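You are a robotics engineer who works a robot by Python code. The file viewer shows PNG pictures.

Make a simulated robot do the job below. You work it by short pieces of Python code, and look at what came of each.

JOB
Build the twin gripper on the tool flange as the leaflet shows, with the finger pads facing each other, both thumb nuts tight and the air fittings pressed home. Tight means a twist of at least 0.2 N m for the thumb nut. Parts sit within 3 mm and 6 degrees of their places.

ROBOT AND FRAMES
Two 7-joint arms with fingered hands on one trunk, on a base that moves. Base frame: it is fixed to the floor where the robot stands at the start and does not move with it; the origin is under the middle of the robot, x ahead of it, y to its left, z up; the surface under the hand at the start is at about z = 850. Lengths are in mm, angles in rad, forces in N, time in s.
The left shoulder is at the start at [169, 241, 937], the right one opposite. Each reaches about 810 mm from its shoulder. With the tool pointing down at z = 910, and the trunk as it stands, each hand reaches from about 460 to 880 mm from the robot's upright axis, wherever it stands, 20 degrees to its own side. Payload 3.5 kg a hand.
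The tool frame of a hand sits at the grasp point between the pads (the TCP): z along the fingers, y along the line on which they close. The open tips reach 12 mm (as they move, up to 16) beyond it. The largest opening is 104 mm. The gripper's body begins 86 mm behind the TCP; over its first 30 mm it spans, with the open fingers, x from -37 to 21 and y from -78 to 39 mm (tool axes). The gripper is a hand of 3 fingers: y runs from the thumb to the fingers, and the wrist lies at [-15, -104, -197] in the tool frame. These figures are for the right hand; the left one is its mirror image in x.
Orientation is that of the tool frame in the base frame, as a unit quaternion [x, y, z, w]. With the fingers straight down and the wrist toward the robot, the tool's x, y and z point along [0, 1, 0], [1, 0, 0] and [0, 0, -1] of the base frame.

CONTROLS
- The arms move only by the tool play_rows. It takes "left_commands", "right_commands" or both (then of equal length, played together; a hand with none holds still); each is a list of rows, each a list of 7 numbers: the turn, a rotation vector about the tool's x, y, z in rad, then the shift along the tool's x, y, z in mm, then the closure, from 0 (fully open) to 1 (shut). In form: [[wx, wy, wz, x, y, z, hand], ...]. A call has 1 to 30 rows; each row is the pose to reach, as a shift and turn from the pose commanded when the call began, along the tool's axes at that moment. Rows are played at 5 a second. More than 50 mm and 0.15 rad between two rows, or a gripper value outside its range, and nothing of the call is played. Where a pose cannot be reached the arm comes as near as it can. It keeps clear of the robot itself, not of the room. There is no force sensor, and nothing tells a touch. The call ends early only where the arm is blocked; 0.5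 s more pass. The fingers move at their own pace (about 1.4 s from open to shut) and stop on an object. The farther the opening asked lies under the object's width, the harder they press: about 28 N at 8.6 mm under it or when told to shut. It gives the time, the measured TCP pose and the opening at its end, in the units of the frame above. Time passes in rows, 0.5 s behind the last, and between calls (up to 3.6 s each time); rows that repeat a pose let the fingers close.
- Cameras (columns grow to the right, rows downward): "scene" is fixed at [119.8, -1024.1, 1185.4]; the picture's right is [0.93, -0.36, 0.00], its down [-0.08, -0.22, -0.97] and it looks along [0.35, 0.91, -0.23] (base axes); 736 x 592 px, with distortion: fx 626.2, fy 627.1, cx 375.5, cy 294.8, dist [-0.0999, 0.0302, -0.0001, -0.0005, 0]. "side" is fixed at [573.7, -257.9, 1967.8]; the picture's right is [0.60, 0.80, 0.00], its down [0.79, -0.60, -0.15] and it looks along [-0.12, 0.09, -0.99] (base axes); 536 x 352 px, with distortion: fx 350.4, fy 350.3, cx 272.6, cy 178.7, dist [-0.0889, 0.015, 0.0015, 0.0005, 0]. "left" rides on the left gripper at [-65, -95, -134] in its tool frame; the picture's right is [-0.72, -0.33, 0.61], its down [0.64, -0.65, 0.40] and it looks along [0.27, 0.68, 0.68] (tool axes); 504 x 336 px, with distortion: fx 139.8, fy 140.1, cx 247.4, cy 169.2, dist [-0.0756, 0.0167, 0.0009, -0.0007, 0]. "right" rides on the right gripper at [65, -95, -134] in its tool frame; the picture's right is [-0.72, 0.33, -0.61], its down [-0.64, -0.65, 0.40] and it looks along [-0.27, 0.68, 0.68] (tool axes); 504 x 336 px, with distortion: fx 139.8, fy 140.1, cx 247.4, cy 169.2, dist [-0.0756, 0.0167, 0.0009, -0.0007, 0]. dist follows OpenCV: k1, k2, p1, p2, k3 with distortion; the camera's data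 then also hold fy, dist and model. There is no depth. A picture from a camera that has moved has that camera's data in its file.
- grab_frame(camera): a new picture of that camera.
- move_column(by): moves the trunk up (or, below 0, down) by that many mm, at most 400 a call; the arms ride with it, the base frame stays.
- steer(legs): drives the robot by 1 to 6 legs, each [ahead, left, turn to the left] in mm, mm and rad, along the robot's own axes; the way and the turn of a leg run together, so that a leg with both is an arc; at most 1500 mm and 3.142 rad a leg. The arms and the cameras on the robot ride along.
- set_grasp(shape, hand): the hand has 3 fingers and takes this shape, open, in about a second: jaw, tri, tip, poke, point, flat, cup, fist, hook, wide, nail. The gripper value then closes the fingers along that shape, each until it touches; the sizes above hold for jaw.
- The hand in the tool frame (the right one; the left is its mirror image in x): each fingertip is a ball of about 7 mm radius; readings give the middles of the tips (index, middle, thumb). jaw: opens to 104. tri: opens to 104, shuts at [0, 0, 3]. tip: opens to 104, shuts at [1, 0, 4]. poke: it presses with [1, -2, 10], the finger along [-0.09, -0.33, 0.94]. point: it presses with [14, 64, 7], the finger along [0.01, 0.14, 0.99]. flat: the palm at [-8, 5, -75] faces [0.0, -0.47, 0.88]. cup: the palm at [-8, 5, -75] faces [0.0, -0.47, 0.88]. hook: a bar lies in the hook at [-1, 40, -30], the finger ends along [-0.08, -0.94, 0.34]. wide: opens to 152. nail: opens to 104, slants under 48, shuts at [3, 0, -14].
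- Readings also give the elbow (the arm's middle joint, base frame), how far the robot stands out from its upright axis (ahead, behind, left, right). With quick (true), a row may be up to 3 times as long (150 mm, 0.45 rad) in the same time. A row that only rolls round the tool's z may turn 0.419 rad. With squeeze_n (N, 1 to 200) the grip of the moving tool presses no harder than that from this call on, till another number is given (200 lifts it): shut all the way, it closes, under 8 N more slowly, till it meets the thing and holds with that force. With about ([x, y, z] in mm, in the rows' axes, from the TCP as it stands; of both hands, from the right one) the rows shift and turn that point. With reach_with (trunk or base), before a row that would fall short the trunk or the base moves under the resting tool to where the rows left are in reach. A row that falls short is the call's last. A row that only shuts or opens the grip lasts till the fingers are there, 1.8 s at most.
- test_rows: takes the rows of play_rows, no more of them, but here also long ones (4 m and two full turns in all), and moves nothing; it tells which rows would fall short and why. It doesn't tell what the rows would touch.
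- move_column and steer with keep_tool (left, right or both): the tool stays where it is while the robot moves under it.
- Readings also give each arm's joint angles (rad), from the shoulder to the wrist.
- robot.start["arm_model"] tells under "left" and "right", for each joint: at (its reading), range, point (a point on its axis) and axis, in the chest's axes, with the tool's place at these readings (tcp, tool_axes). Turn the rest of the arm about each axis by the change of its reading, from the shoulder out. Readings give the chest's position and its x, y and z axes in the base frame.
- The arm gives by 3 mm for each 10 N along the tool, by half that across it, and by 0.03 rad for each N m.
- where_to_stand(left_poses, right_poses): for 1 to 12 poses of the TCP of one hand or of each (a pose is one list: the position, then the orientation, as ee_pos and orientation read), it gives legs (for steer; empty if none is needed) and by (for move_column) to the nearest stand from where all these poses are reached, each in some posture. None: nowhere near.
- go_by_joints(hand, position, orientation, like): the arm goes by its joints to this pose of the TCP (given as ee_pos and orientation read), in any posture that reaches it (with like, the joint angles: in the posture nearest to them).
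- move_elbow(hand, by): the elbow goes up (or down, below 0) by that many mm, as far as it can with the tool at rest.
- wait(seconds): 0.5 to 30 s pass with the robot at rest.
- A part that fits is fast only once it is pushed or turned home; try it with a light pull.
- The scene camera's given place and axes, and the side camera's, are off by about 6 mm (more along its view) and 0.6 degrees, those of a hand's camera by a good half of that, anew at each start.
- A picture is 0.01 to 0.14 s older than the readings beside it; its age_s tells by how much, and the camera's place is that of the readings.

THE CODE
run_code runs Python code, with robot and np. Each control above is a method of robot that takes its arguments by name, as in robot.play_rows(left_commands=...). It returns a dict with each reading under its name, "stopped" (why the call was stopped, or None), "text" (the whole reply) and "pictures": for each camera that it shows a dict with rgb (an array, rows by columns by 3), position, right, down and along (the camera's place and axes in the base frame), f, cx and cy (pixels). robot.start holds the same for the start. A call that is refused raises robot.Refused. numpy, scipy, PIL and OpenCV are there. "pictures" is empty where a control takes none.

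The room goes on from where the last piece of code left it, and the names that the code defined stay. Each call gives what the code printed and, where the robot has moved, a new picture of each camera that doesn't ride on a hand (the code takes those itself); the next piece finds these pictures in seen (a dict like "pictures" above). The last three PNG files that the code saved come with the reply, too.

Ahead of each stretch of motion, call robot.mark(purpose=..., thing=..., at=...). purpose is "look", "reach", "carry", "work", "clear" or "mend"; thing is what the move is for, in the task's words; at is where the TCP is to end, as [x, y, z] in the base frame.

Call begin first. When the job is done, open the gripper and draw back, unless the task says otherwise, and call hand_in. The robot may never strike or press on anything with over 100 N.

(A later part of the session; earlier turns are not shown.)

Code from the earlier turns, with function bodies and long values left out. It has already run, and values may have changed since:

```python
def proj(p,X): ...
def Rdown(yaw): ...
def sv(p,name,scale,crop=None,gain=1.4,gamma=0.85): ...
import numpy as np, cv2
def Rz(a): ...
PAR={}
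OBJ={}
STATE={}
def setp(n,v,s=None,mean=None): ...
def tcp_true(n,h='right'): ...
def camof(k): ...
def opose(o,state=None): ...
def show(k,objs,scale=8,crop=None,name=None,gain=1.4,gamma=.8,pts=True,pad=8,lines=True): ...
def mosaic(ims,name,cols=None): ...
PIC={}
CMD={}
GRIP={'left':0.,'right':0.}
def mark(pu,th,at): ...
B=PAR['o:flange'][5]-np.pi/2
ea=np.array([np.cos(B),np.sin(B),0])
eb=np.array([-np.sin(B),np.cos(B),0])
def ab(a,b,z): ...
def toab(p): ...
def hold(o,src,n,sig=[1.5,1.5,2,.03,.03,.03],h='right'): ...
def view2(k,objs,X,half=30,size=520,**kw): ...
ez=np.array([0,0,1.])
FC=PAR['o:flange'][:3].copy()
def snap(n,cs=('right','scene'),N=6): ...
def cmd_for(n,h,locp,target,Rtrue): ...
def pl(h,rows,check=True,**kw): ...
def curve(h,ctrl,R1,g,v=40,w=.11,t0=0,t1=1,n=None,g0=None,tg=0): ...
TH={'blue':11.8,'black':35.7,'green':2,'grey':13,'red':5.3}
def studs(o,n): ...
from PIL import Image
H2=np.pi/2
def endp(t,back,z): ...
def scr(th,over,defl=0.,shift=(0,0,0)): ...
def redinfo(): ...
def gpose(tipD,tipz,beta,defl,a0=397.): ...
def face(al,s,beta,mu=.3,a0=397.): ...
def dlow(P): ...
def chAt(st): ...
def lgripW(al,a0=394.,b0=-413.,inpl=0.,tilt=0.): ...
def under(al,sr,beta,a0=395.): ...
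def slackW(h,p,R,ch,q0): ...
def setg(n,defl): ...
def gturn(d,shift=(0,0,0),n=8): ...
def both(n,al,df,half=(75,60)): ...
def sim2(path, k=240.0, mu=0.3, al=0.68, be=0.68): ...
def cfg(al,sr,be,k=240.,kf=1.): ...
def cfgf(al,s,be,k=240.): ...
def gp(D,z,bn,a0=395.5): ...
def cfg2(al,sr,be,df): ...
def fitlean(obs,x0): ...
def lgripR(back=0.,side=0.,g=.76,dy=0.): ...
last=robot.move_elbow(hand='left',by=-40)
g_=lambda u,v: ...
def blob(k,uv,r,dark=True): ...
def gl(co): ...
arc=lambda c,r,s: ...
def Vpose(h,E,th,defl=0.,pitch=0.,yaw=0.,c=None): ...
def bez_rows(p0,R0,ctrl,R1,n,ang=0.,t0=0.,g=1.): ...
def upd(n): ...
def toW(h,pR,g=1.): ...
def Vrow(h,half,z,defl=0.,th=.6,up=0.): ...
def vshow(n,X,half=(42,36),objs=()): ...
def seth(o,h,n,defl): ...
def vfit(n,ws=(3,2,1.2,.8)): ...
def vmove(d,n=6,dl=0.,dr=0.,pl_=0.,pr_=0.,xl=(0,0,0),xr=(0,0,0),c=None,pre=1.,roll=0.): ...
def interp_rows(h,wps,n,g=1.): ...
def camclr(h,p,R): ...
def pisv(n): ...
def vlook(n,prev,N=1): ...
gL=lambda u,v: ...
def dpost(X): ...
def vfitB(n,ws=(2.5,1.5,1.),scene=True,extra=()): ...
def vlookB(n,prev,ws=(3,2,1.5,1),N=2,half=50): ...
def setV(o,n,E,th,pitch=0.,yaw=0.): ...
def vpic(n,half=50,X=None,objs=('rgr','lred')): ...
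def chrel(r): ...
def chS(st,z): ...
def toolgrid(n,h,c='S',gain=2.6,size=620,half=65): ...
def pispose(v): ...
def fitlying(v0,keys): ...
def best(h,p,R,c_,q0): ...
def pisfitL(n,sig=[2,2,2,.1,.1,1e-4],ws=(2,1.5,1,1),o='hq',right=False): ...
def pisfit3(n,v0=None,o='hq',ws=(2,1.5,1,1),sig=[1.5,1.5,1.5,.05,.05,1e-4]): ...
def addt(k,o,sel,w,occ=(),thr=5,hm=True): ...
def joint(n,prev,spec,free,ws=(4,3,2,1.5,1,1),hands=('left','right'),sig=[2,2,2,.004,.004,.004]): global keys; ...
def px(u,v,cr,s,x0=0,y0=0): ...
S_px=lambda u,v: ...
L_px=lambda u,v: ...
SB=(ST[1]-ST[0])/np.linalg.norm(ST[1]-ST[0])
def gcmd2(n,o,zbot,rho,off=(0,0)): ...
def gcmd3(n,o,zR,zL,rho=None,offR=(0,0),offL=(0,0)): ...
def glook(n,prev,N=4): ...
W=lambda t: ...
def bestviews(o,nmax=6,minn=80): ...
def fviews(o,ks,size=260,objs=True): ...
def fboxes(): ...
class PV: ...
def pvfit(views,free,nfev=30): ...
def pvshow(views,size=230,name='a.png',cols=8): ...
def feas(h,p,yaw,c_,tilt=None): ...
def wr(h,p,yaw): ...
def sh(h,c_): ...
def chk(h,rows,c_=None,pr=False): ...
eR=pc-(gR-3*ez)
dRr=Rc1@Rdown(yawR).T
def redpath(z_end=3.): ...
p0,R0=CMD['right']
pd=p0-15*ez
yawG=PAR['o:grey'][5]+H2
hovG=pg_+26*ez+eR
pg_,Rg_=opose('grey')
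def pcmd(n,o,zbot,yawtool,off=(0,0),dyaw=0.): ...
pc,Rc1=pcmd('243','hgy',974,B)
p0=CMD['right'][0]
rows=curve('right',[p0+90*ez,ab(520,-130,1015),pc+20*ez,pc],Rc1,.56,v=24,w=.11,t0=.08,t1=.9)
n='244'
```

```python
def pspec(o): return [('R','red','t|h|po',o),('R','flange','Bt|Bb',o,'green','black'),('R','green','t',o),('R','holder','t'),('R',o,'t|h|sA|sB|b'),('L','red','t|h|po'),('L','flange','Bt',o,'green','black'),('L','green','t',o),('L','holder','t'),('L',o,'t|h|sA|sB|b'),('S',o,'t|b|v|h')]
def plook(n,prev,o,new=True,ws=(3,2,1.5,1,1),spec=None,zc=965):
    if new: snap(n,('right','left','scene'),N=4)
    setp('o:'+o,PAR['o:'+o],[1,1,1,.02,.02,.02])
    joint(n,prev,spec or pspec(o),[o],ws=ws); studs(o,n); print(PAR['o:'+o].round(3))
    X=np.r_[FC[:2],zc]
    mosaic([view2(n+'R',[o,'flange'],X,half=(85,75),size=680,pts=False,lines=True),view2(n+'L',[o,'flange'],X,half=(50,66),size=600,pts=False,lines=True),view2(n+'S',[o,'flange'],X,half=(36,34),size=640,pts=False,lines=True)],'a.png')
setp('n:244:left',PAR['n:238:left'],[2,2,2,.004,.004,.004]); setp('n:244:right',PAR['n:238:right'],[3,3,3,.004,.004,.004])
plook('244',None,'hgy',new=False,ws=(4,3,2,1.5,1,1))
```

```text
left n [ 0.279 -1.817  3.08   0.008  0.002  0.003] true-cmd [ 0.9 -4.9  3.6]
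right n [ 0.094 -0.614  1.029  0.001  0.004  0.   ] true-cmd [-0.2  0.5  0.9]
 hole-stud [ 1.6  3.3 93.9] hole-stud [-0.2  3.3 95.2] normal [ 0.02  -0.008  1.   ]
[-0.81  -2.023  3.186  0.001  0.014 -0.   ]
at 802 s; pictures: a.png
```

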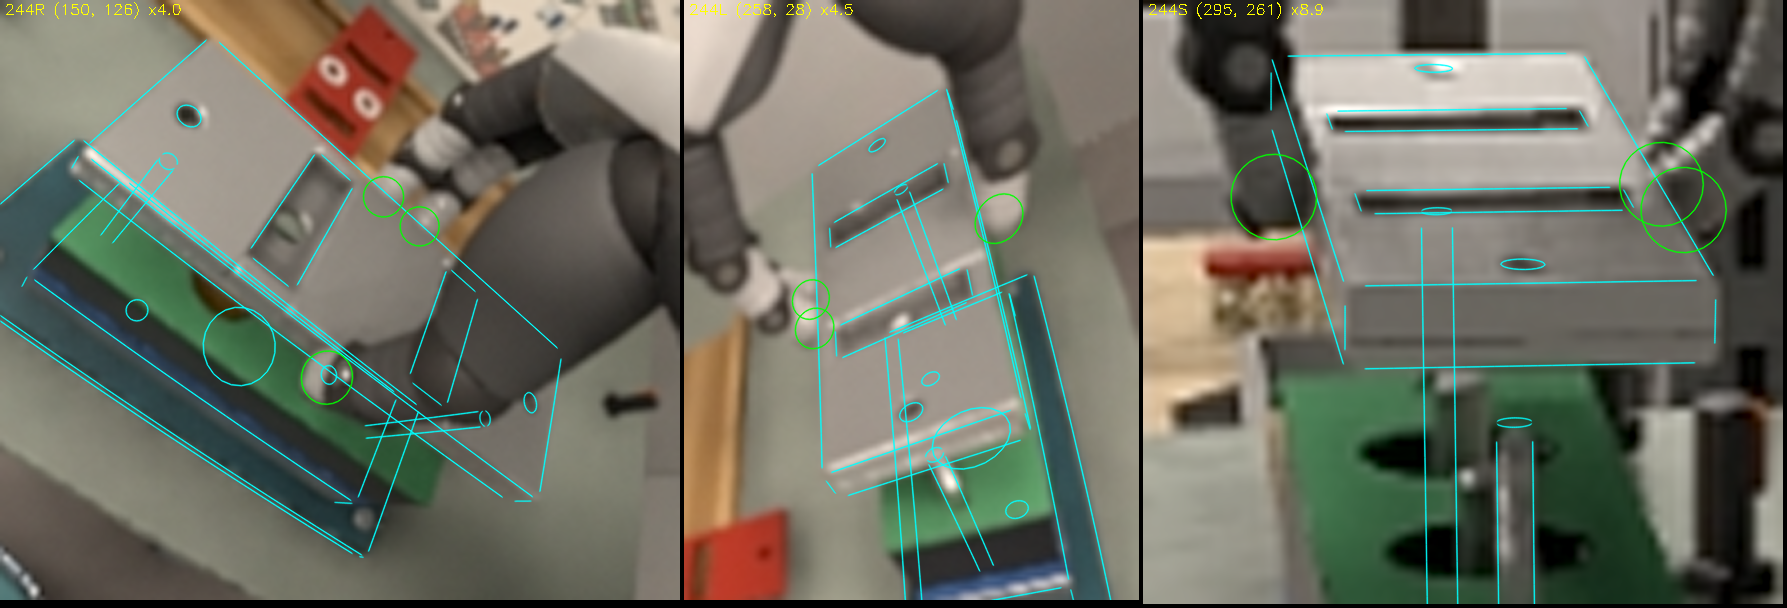

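```python
pc,Rc1=pcmd('244','hgy',966.8,B)
pl('right',interp_rows('right',[(pc+2*ez,Rc1),(pc,Rc1)],4,g=.56))
plook('245','244','hgy')
```

```text
t=803.1 stop=None pos=[ 389.2 -171.5  974.6] yaw=-0.210 tilt=[-0.    -0.016] gap=49.3 tips=[[9.2, 30.2, 3.3], [-8.6, 31.5, 3.8], [0.3, -35.1, 2.7]]
  q=[1.669, 0.197, -1.824, 2.234, 0.902, -1.78, 2.203] elbow=[370.9, -420.4, 1232.3] chest=[63.3, -132.0, 1240.9] base=[30.6, -133.7, -0.055]
  read-cmd=[ 2.3  0.9 -1. ] rot=[ 0.006 -0.    -0.011]
  TEXT: right joints allow a turn about the tool's z of: [0.873, -1.571]
left n [ 0.709 -2.607  2.459  0.012  0.006  0.003] true-cmd [ 1.2 -5.6  2.9]
right n [-1.259 -0.837  0.111  0.004  0.001  0.003] true-cmd [ 0.1 -0.3 -0.4]
 hole-stud [ 0.2 -0.9 83.4] hole-stud [ 0.3 -0.9 83. ] normal [0.003 0.003 1.   ]
[-0.692 -2.177  3.035 -0.003  0.01  -0.007]
at 803 s; pictures: scene, side, a.png
```

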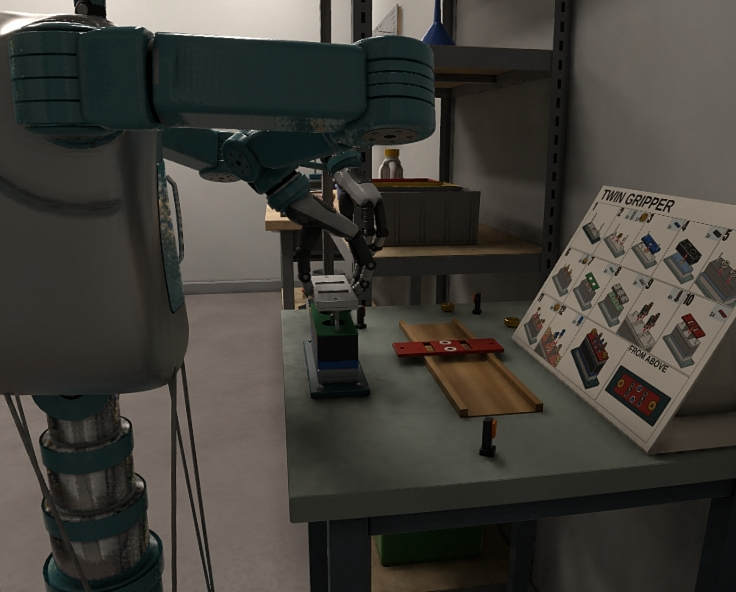

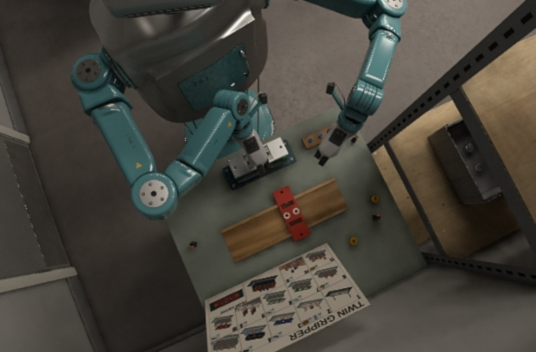

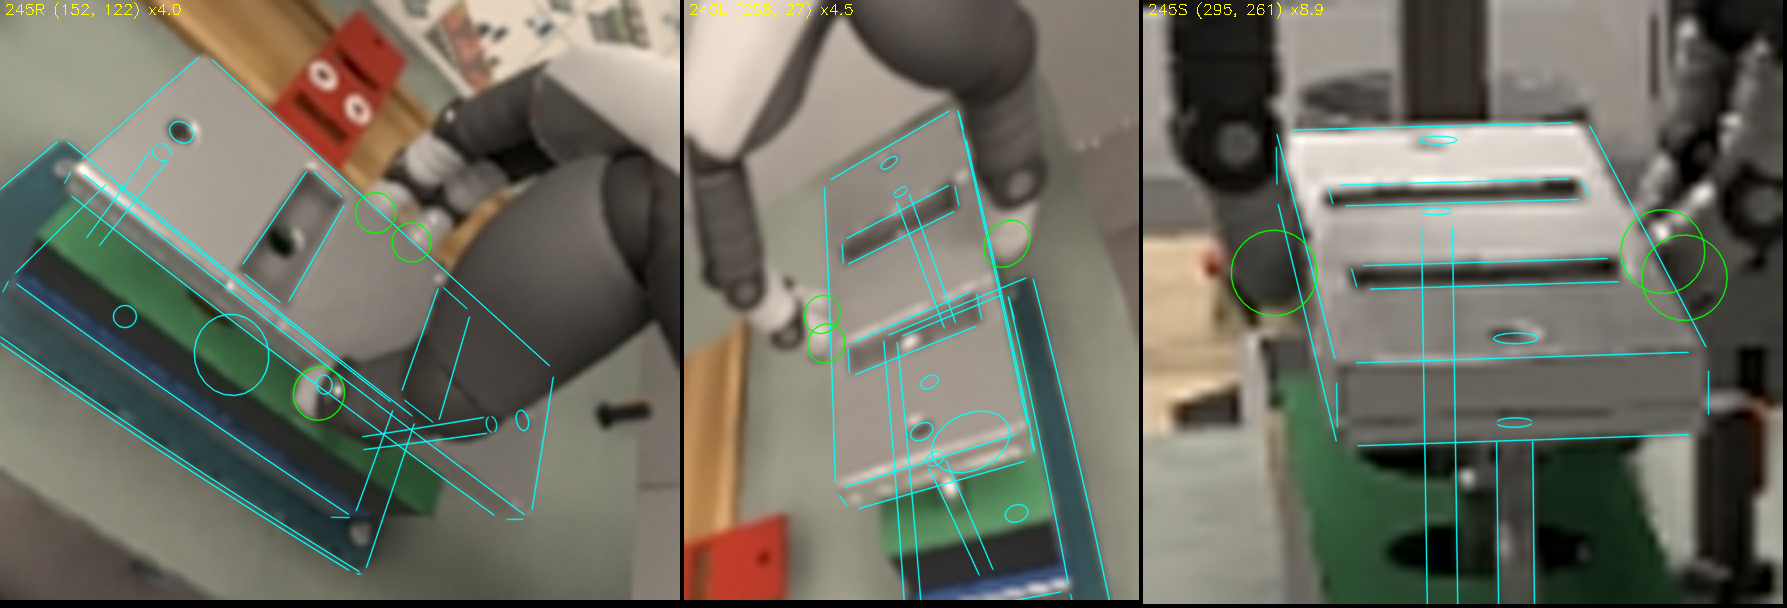

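```python
p0,Rc1=CMD['right']; pc=p0+.6*eb-.2*ea
mark('work','grey guide plate onto the studs',pc-33*ez)
pl('right',[(pc-z*ez,Rc1,.56) for z in (0,1.5,3.5,5.5,8.5,12,16)])
plook('246','245','hgy',zc=955)
```

```text
t=804.8 stop=None pos=[ 387.7 -171.4  959.2] yaw=-0.210 tilt=[-0.001 -0.018] gap=49.3 tips=[[9.2, 30.2, 3.3], [-8.6, 31.5, 3.8], [0.3, -35.1, 2.7]]
  q=[1.637, 0.19, -1.859, 2.22, 0.857, -1.768, 2.211] elbow=[369.0, -419.9, 1223.3] chest=[63.3, -132.0, 1240.9] base=[30.6, -133.7, -0.055]
  read-cmd=[ 0.9  0.4 -0.4] rot=[ 0.003  0.    -0.011]
  TEXT: right joints allow a turn about the tool's z of: [0.873, -1.571]
left n [ 1.296 -2.361  3.103  0.012  0.01   0.003] true-cmd [ 1.8 -5.4  3.6]
right n [-1.295 -0.471  1.161  0.009  0.001  0.003] true-cmd [-0.2 -1.   0.5]
 hole-stud [ 0.5 -1.1 67.8] hole-stud [-0.2 -1.1 68.1] normal [-0.001 -0.002  1.   ]
[-0.57  -1.983  2.883  0.002  0.012 -0.003]
at 805 s; pictures: scene, side, a.png
```

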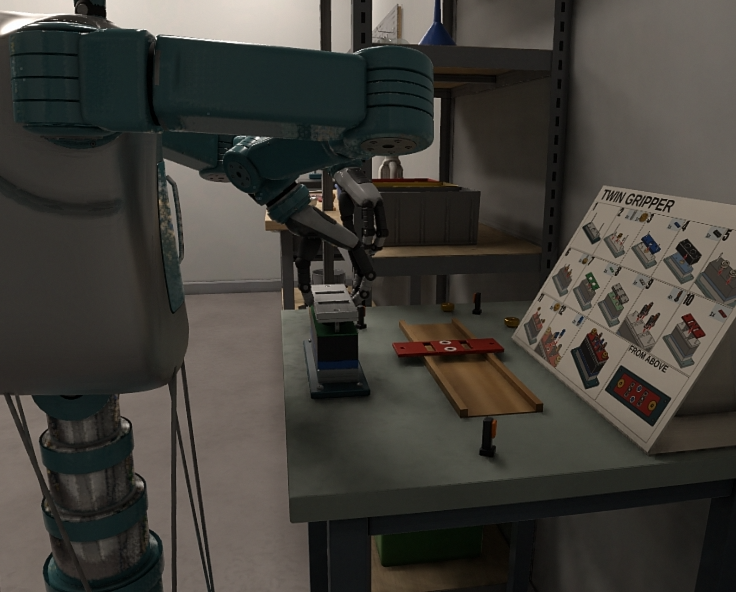

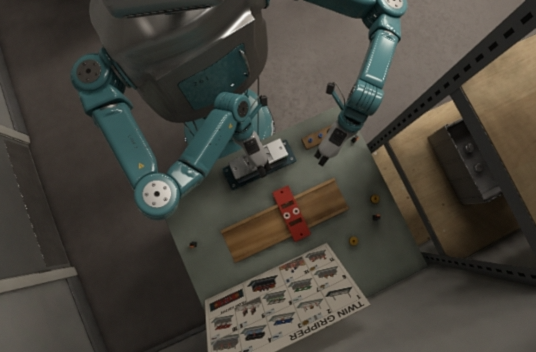

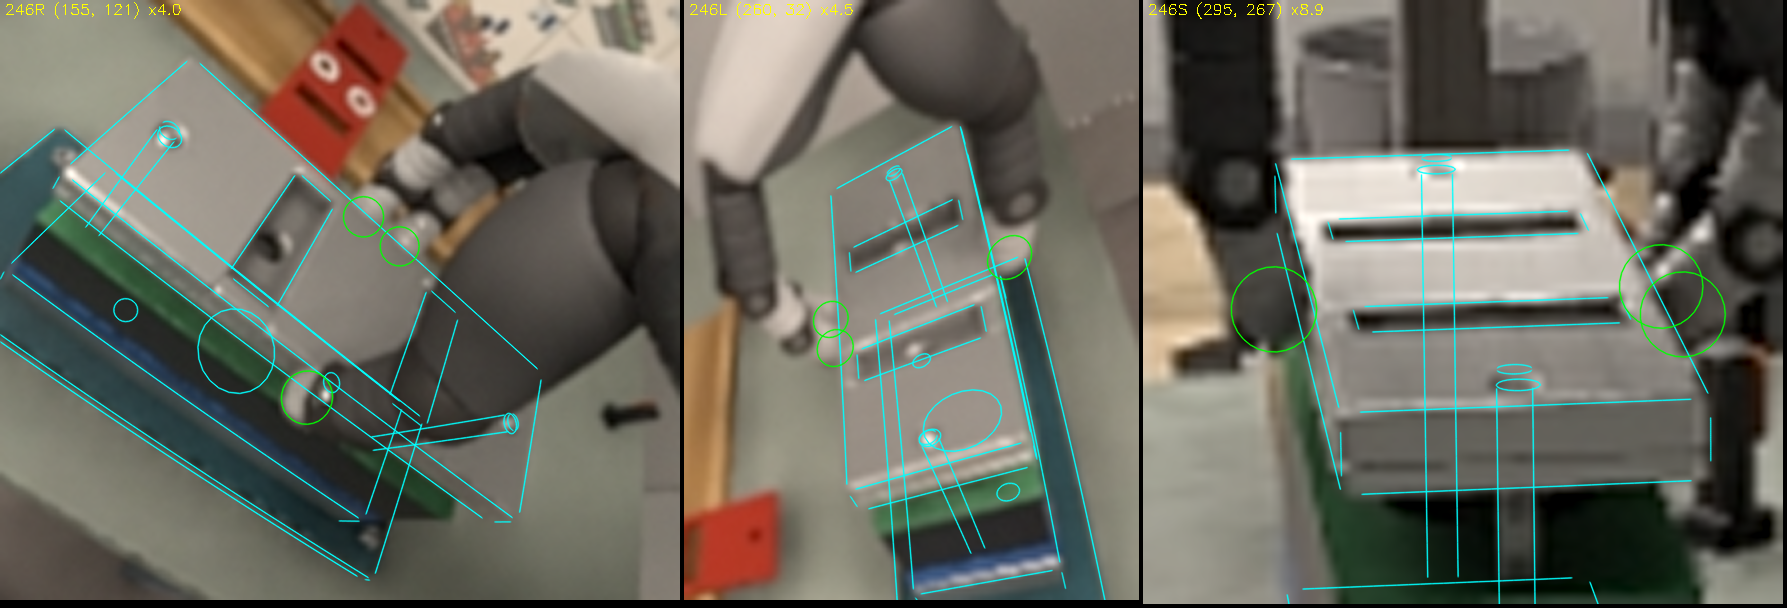

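```python
p0,Rc1=CMD['right']; pc=p0+.4*eb
pl('right',[(pc-z*ez,Rc1,.56) for z in (2,4.5,6.5,8.5,12,16,18.5)])
plook('247','246','hgy',zc=945)
```

```text
t=806.5 stop=None pos=[ 386.6 -171.6  942.9] yaw=-0.210 tilt=[-0.    -0.016] gap=49.2 tips=[[8.9, 30.6, 4.4], [-8.6, 31.5, 3.8], [0.3, -35.1, 2.7]]
  q=[1.604, 0.182, -1.904, 2.192, 0.806, -1.742, 2.224] elbow=[368.3, -418.4, 1212.3] chest=[62.8, -132.5, 1243.8] base=[30.6, -133.7, -0.055]
  read-cmd=[-0.3 -0.2  1.8] rot=[ 0.006 -0.    -0.011]
  TEXT: right joints allow a turn about the tool's z of: [0.873, -1.571]
left n [ 1.249 -1.666  1.481  0.009  0.009  0.002] true-cmd [ 1.3 -4.9  3. ]
right n [ 0.297  0.74   0.63   0.004  0.01  -0.002] true-cmd [-0.4  0.1  2.4]
 hole-stud [-0.5 -0.1 50.9] hole-stud [-0.1 -0.1 51.6] normal [ 0.006 -0.005  1.   ]
[-0.091 -1.896  2.777  0.002  0.019 -0.004]
at 806 s; pictures: scene, side, a.png
```

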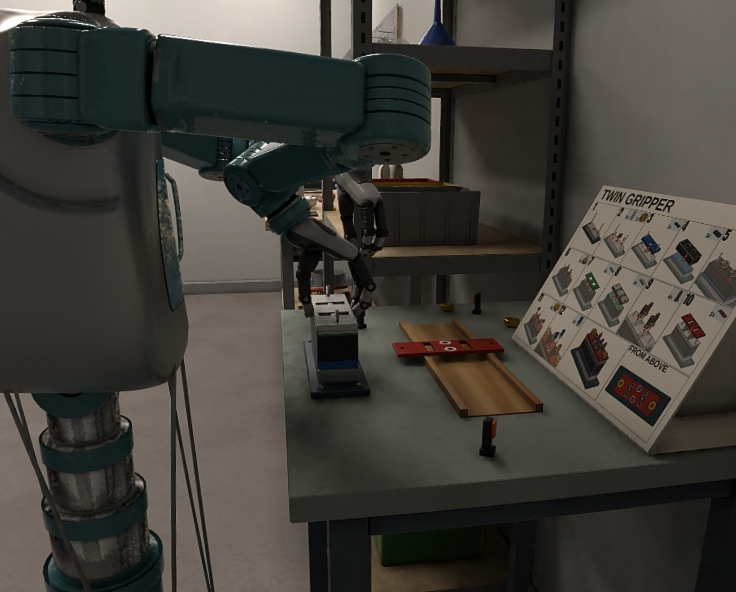

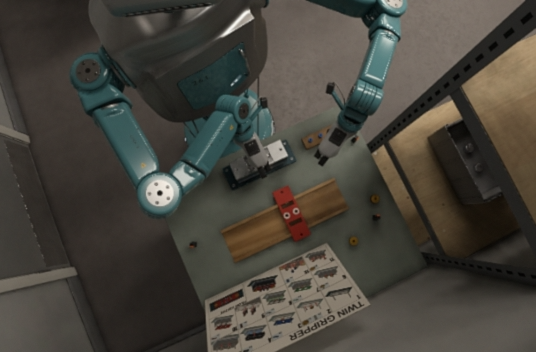

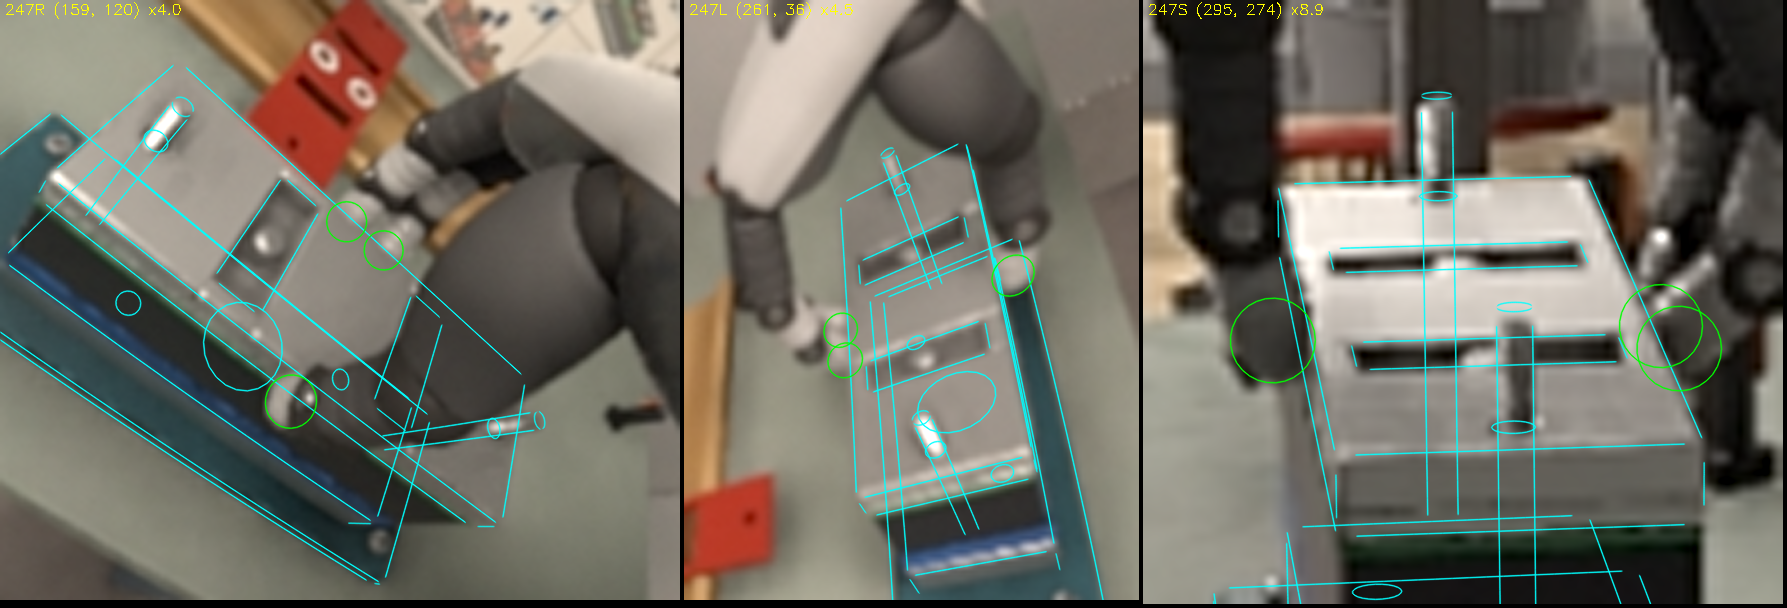

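```python
p0,Rc1=CMD['right']; pc=p0-1.2*ez
mark('clear','grey guide plate',pc+55*ez)
pl('right',[(pc,Rc1,.56),(pc,Rc1,.33),(pc+8*ez,Rc1,.33),(pc+28*ez,Rc1,.2),(pc+48*ez+6*ea-6*eb,Rc1,.1),(pc+58*ez+16*ea-16*eb,Rc1,0)])
def grasp(h,s):
    global last
    last=robot.set_grasp(shape=s,hand=h); GRIP[h]=0; print(last['time'],last[h+'_fingertips'])
mark('reach','finger',PAR['o:f4'][:3]+18*ez)
grasp('right','tip')
snap('248',('right','left','scene'),N=4); n='248'
setp('o:grey',np.r_[FC[:2],945,0,0,np.arctan2(SB[1],SB[0])],[.7,.7,1.5,.01,.01,.006])
sp=[('R','red','t|h|po'),('R','flange','Bt|Bb','grey','black'),('R','holder','t'),('R','grey','t|h|sA|sB'),('L','red','t|h|po'),('L','flange','Bt','grey','black'),('L','holder','t'),('L','grey','t|h|sA|sB'),('S','grey','t|b|v|h')]
joint(n,'247',sp,['grey'],ws=(3,2,1.5,1,1)); print(toab(PAR['o:grey'][:3]),PAR['o:grey'][3:])
X=np.r_[FC[:2],945]
mosaic([view2(n+'R',['grey'],X,half=(60,55),size=680,pts=False),view2(n+'L',['grey'],X,half=(45,56),size=600,pts=False),view2(n+'S',[],X,half=(36,34),size=640,gain=2)],'a.png')
```

```text
t=808.9 stop=None pos=[ 399.1 -190.6  997.5] yaw=-0.210 tilt=[-0.003 -0.015] gap=95.2 tips=[[8.7, 59.9, 2.5], [-8.1, 59.5, 3.9], [-0.6, -58.7, 0.9]]
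  q=[1.714, 0.281, -1.787, 2.262, 0.939, -1.758, 2.138] elbow=[364.7, -445.5, 1250.3] chest=[64.8, -131.6, 1243.9] base=[30.6, -133.7, -0.055]
  read-cmd=[ 0.  -0.2 -0.4] rot=[ 0.006  0.003 -0.011]
  TEXT: right joints allow a turn about the tool's z of: [1.047, -1.396]
810.0 [[0.7, 57.3, 2.3], [-9.1, -3.3, -40.8], [-0.4, -59.5, 1.6]]
left n [ 0.993 -2.108  1.679  0.011  0.007  0.002] true-cmd [ 1.4 -5.2  3. ]
right n [-0.75  -0.245  0.266  0.008  0.001  0.001] true-cmd [-0.9 -0.4  0.1]
[412.  -85.3 946.4] [0.004 0.006 1.36 ]
at 814 s; pictures: scene, side, a.png
```

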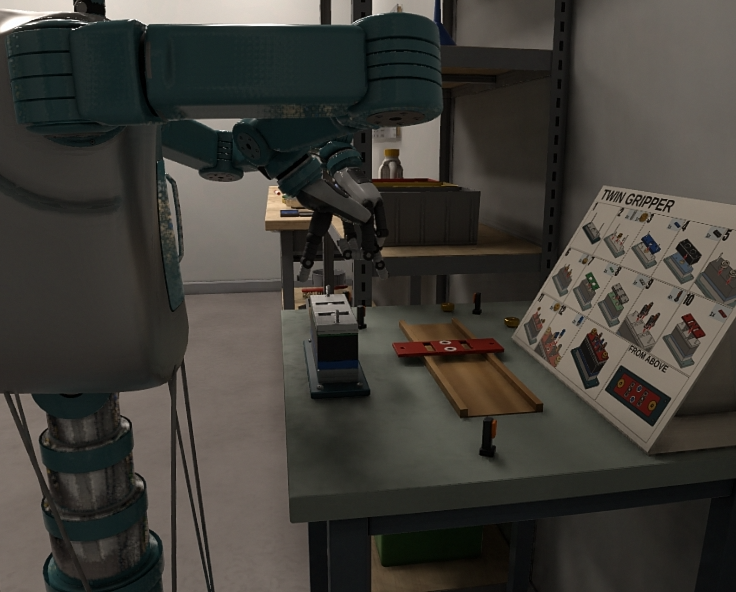

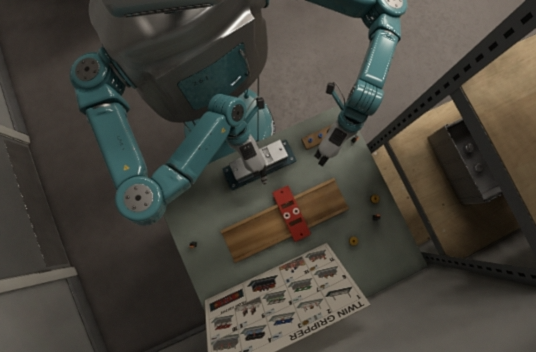

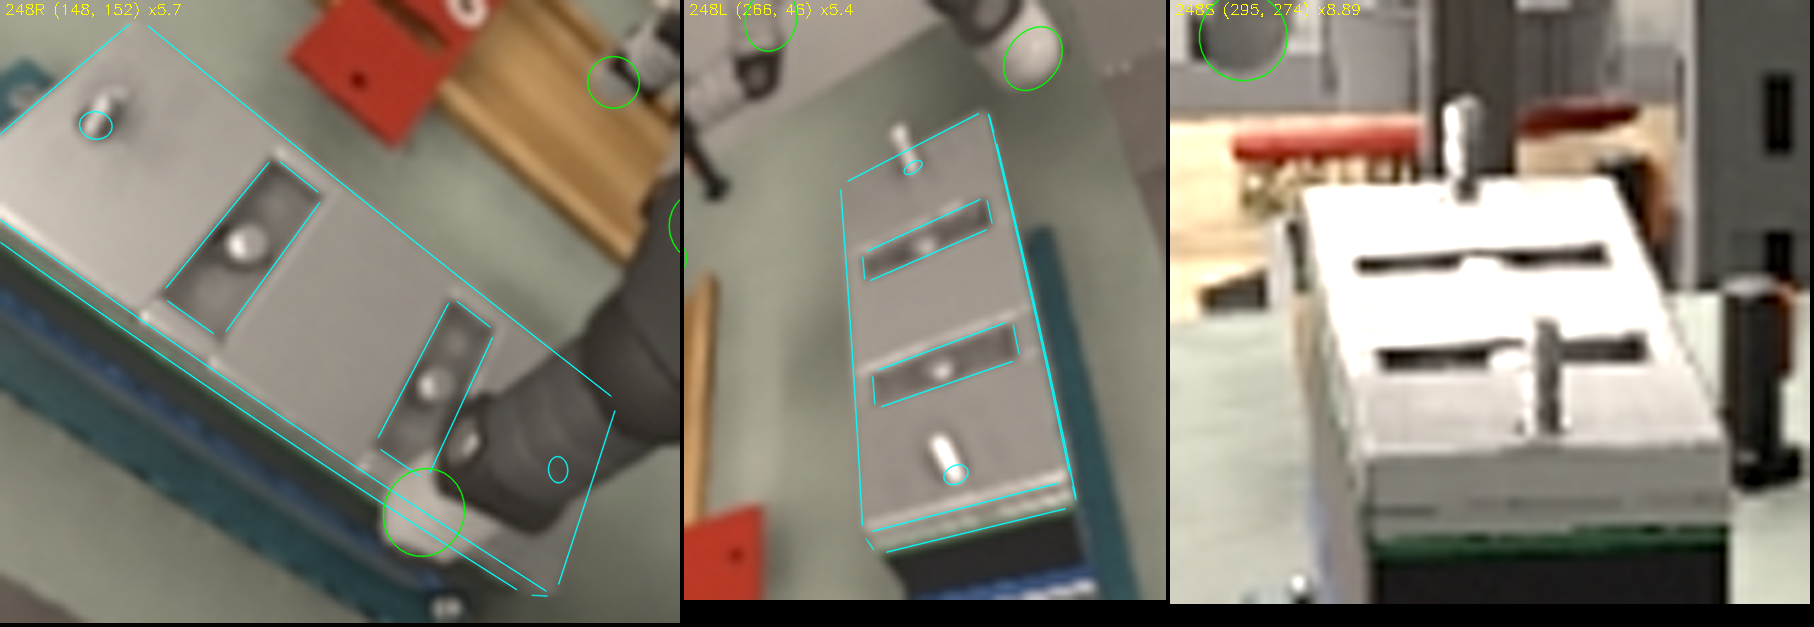

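```python
cr=(312,326,364,346)
ims=[sv(PIC[k],None,17,cr,2.6) for k in ('227S','237S','246S','247S','248S')]
for im,k in zip(ims,('227S','237S','246S','247S','248S')):
    for z in (929.8,932,934):
        u=(proj(camof(k),ab(440.3,-170,z))[0]-cr[:2]+.5)*17; cv2.drawMarker(im,tuple(map(int,u)),(255,255,0),cv2.MARKER_CROSS,9,1)
X=ab(384,-60,932); ims.append(view2('248R',[],X,half=(26,10),size=884,gain=2.4,lines=False))
mosaic(ims,'a.png',2)
for k in ('227S','237S','247S','248S'): print(k,[tuple(PIC[k]['f32'][v,322:331].mean(0).round().astype(int).tolist()) for v in range(331,340)])
```

```text
227S [(76, 72, 67), (76, 72, 67), (78, 74, 69), (78, 74, 69), (66, 62, 59), (19, 17, 15), (6, 5, 4), (8, 7, 7), (8, 7, 7)]
237S [(41, 81, 49), (41, 80, 48), (43, 81, 51), (41, 72, 47), (8, 28, 12), (5, 14, 6), (5, 9, 5), (8, 8, 7), (9, 8, 7)]
247S [(44, 42, 38), (51, 50, 45), (51, 53, 47), (21, 27, 19), (17, 26, 17), (8, 14, 8), (6, 8, 5), (8, 7, 7), (8, 7, 7)]
248S [(45, 44, 39), (49, 49, 44), (50, 52, 46), (20, 27, 19), (16, 26, 17), (6, 13, 7), (5, 8, 5), (8, 8, 7), (8, 7, 7)]
at 814 s; pictures: a.png
```

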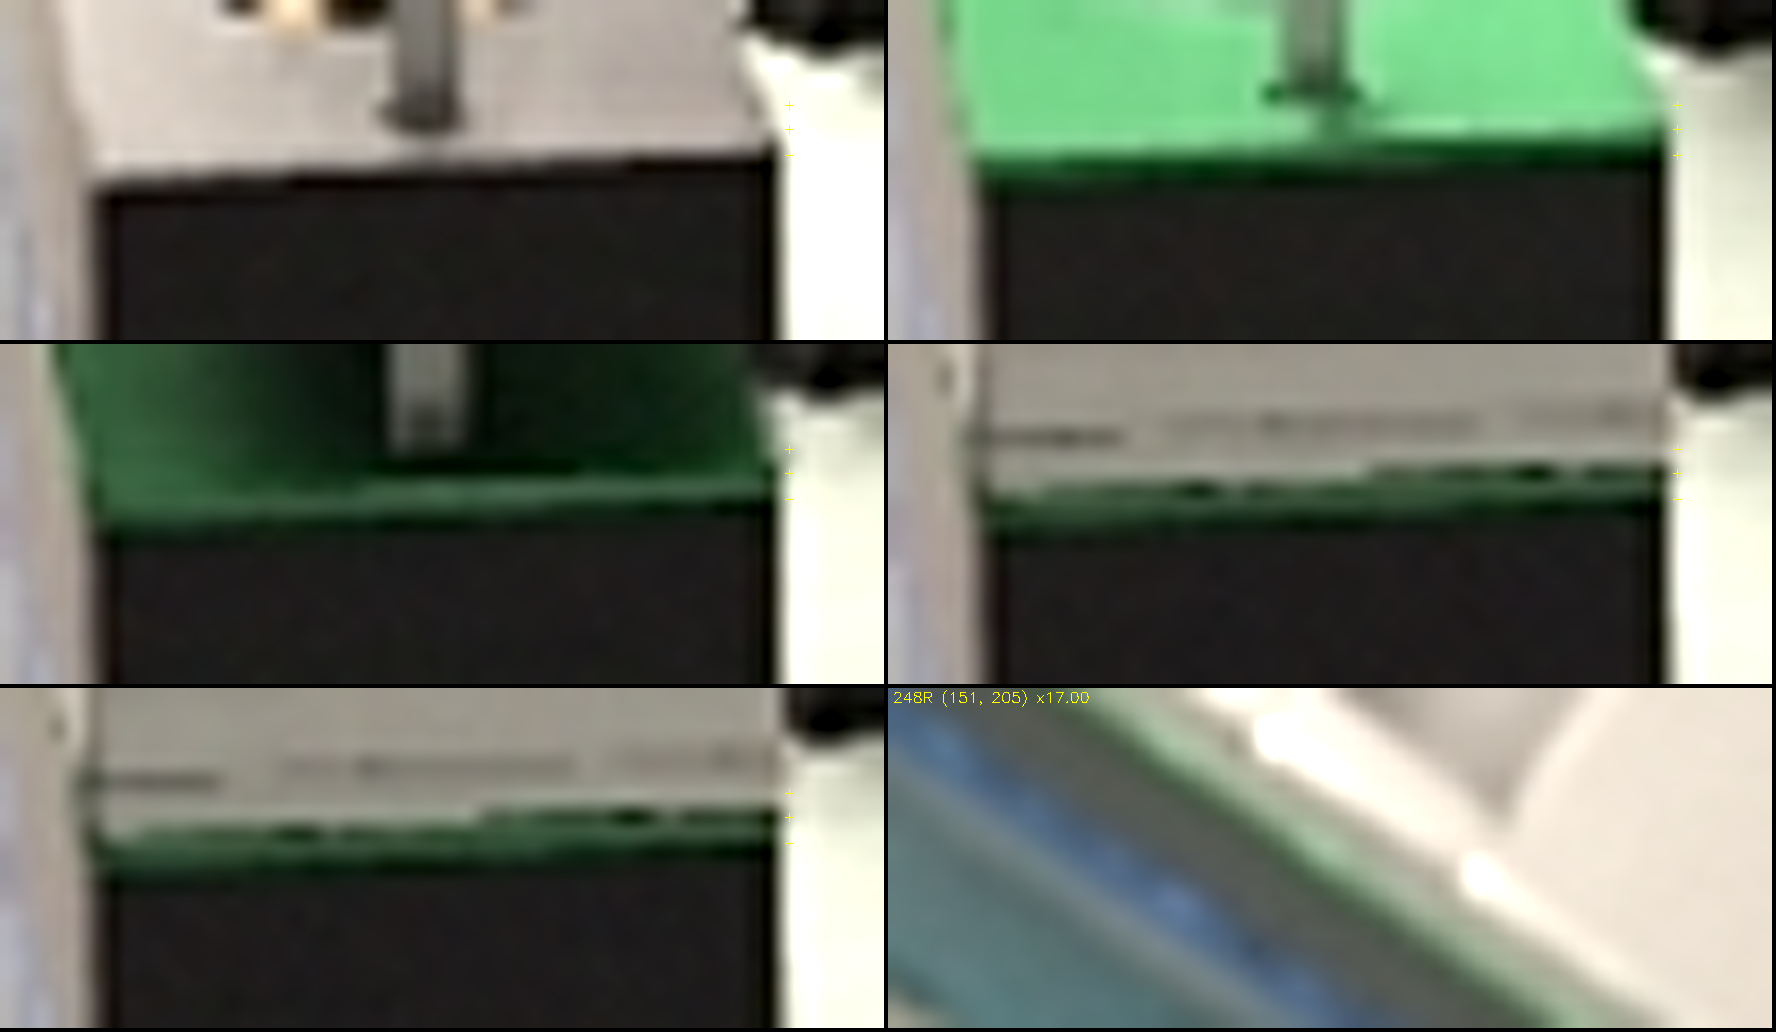

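```python
def fyaw(o,s): return PAR['o:'+o][5]+s*H2
top=PAR['o:f4'][:3]; hov=top+18*ez+eR
rows=curve('right',[ab(480,-200,1010),hov+80*ez,hov],Rdown(fyaw('f4',1)),.74,v=30); chk('right',rows)
mark('reach','finger',hov)
pl('right',rows)
snap('249',('right','scene'),N=4); n='249'
setp('n:249:right',np.zeros(6),[3,3,3,.005,.005,.005])
joint(n,None,[('R','red','t|h|po'),('R','flange','Bt|Bb','grey','black'),('R','grey','t|h|sA|sB')],[],hands=('right',),ws=(4,3,2,1.5,1))
mosaic([show(n+'R',['grey','flange','red','f4'],2,crop=(0,0,400,336),pts=False),view2(n+'R',['f4'],top-15*ez,half=24,size=560,pts=False,gain=2),view2(n+'S',['f4'],top-5*ez,half=40,size=560,pts=False,gain=2)],'a.png')
```

```text
right 13 steps [28.34  0.09] err 0.0 marg 0.09 shelf 352 q [ 1.    1.29 -1.2   1.77  1.7  -0.77 -0.61] elbow [ 286. -613. 1183.]
t=818.3 stop=None pos=[ 460.7 -487.4  911.7] yaw=0.821 tilt=[-0.002  0.007] gap=25.7 tips=[[-0.1, 19.7, 4.8], [-8.7, -3.6, -47.0], [0.2, -21.1, 3.2]]
  q=[1.669, 1.288, -2.032, 1.777, 1.906, -0.545, -0.668] elbow=[163.1, -660.5, 1231.7] chest=[62.0, -131.8, 1246.8] base=[30.6, -133.7, -0.055]
  read-cmd=[-4.4  1.3 -3. ] rot=[ 0.007  0.002 -0.015]
  TEXT: right joints allow a turn about the tool's z of: [0.0, -2.618]
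right n [ 1.149 -1.123 -0.09   0.006  0.001  0.003] true-cmd [-4.1 -0.8 -3.6]
at 818 s; pictures: scene, side, a.png
```

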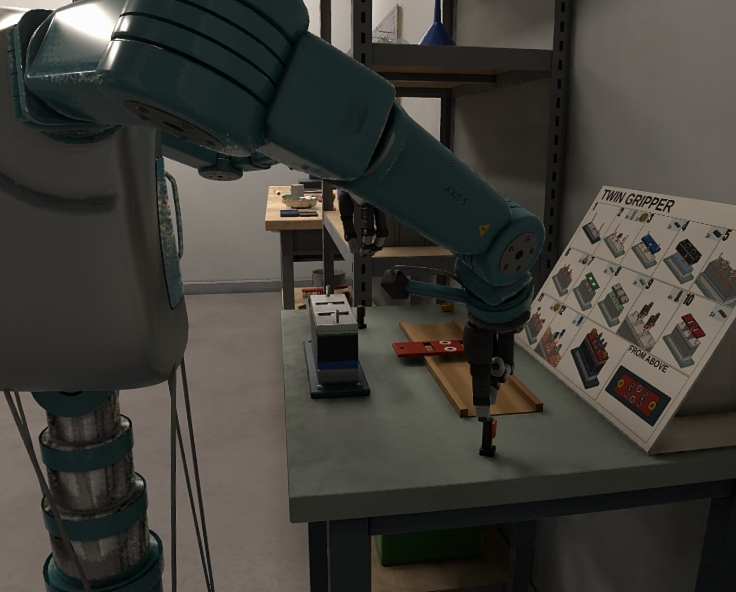

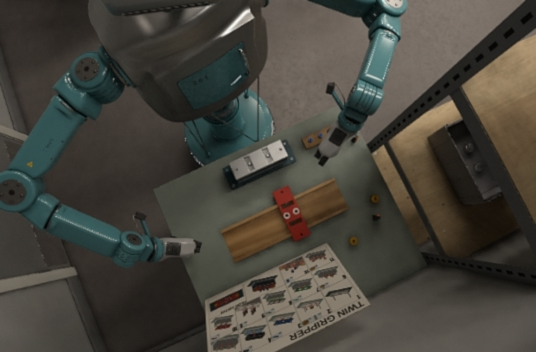

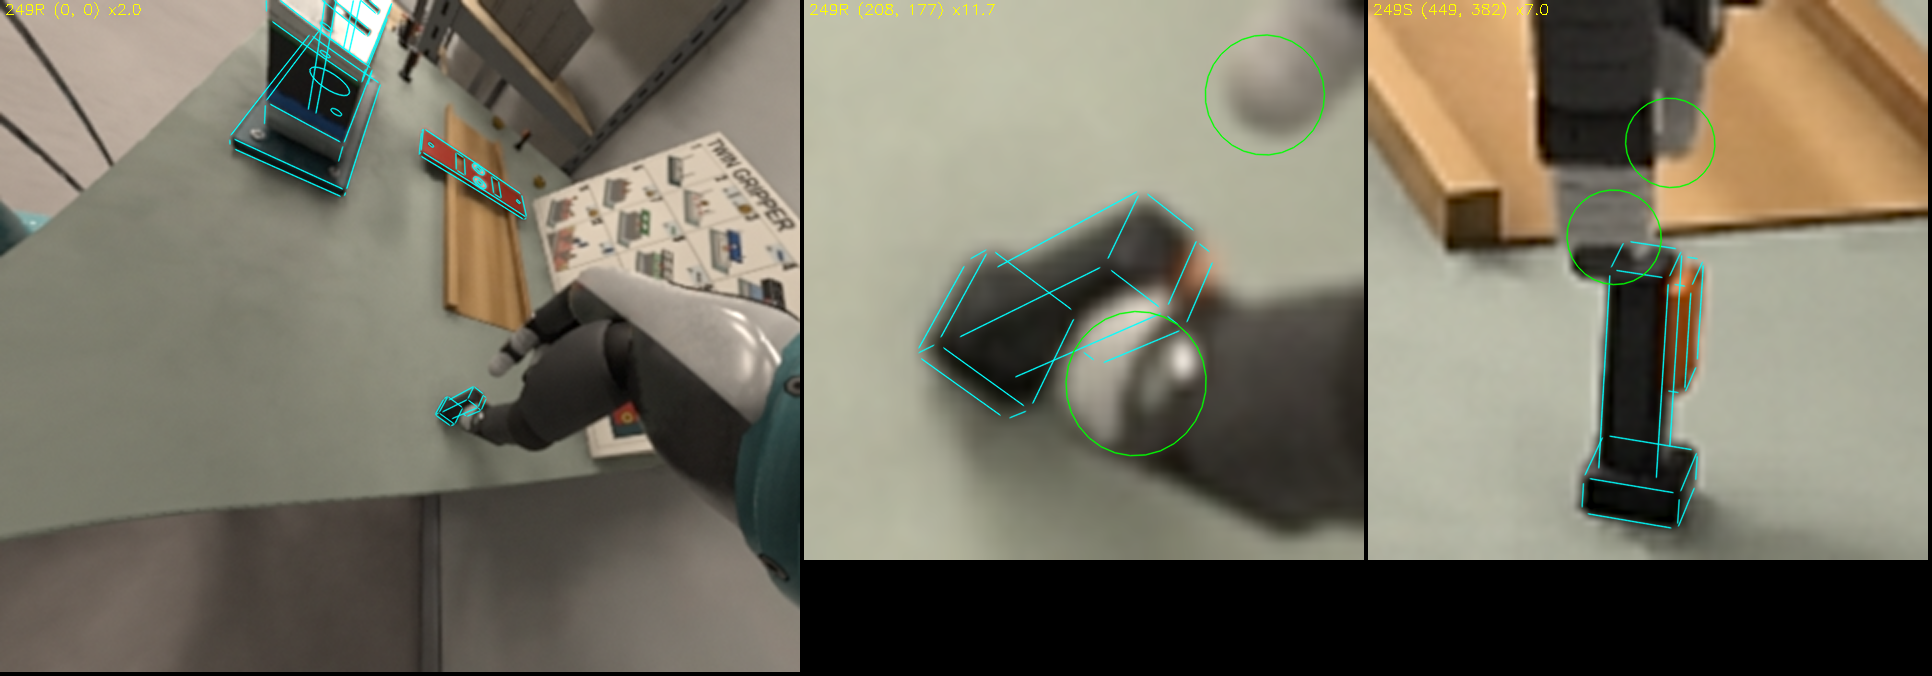

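View leaf.png

```text
The path leaf.png is not an absolute path, it should start with `/`. Maybe you meant /leaf.png?
```

```python
import inspect
import os
print(os.getcwd())
X=PAR['o:f4'][:3]
mosaic([view2('249R',['f4'],X-10*ez,half=45,size=640,pts=False),view2('249S',['f4'],X,half=50,size=640,pts=False)],'a.png')
Image.open('leaf.png').save('b.png')
print(CMD['right'][0],GRIP,last['right_fingertips'])
```

```text
/workdir/runs/start0
[ 465.109 -488.687  914.679] {'left': 0.8, 'right': 0.74} [[-0.1, 19.7, 4.8], [-8.7, -3.6, -47.0], [0.2, -21.1, 3.2]]
at 818 s; pictures: a.png, b.png
```

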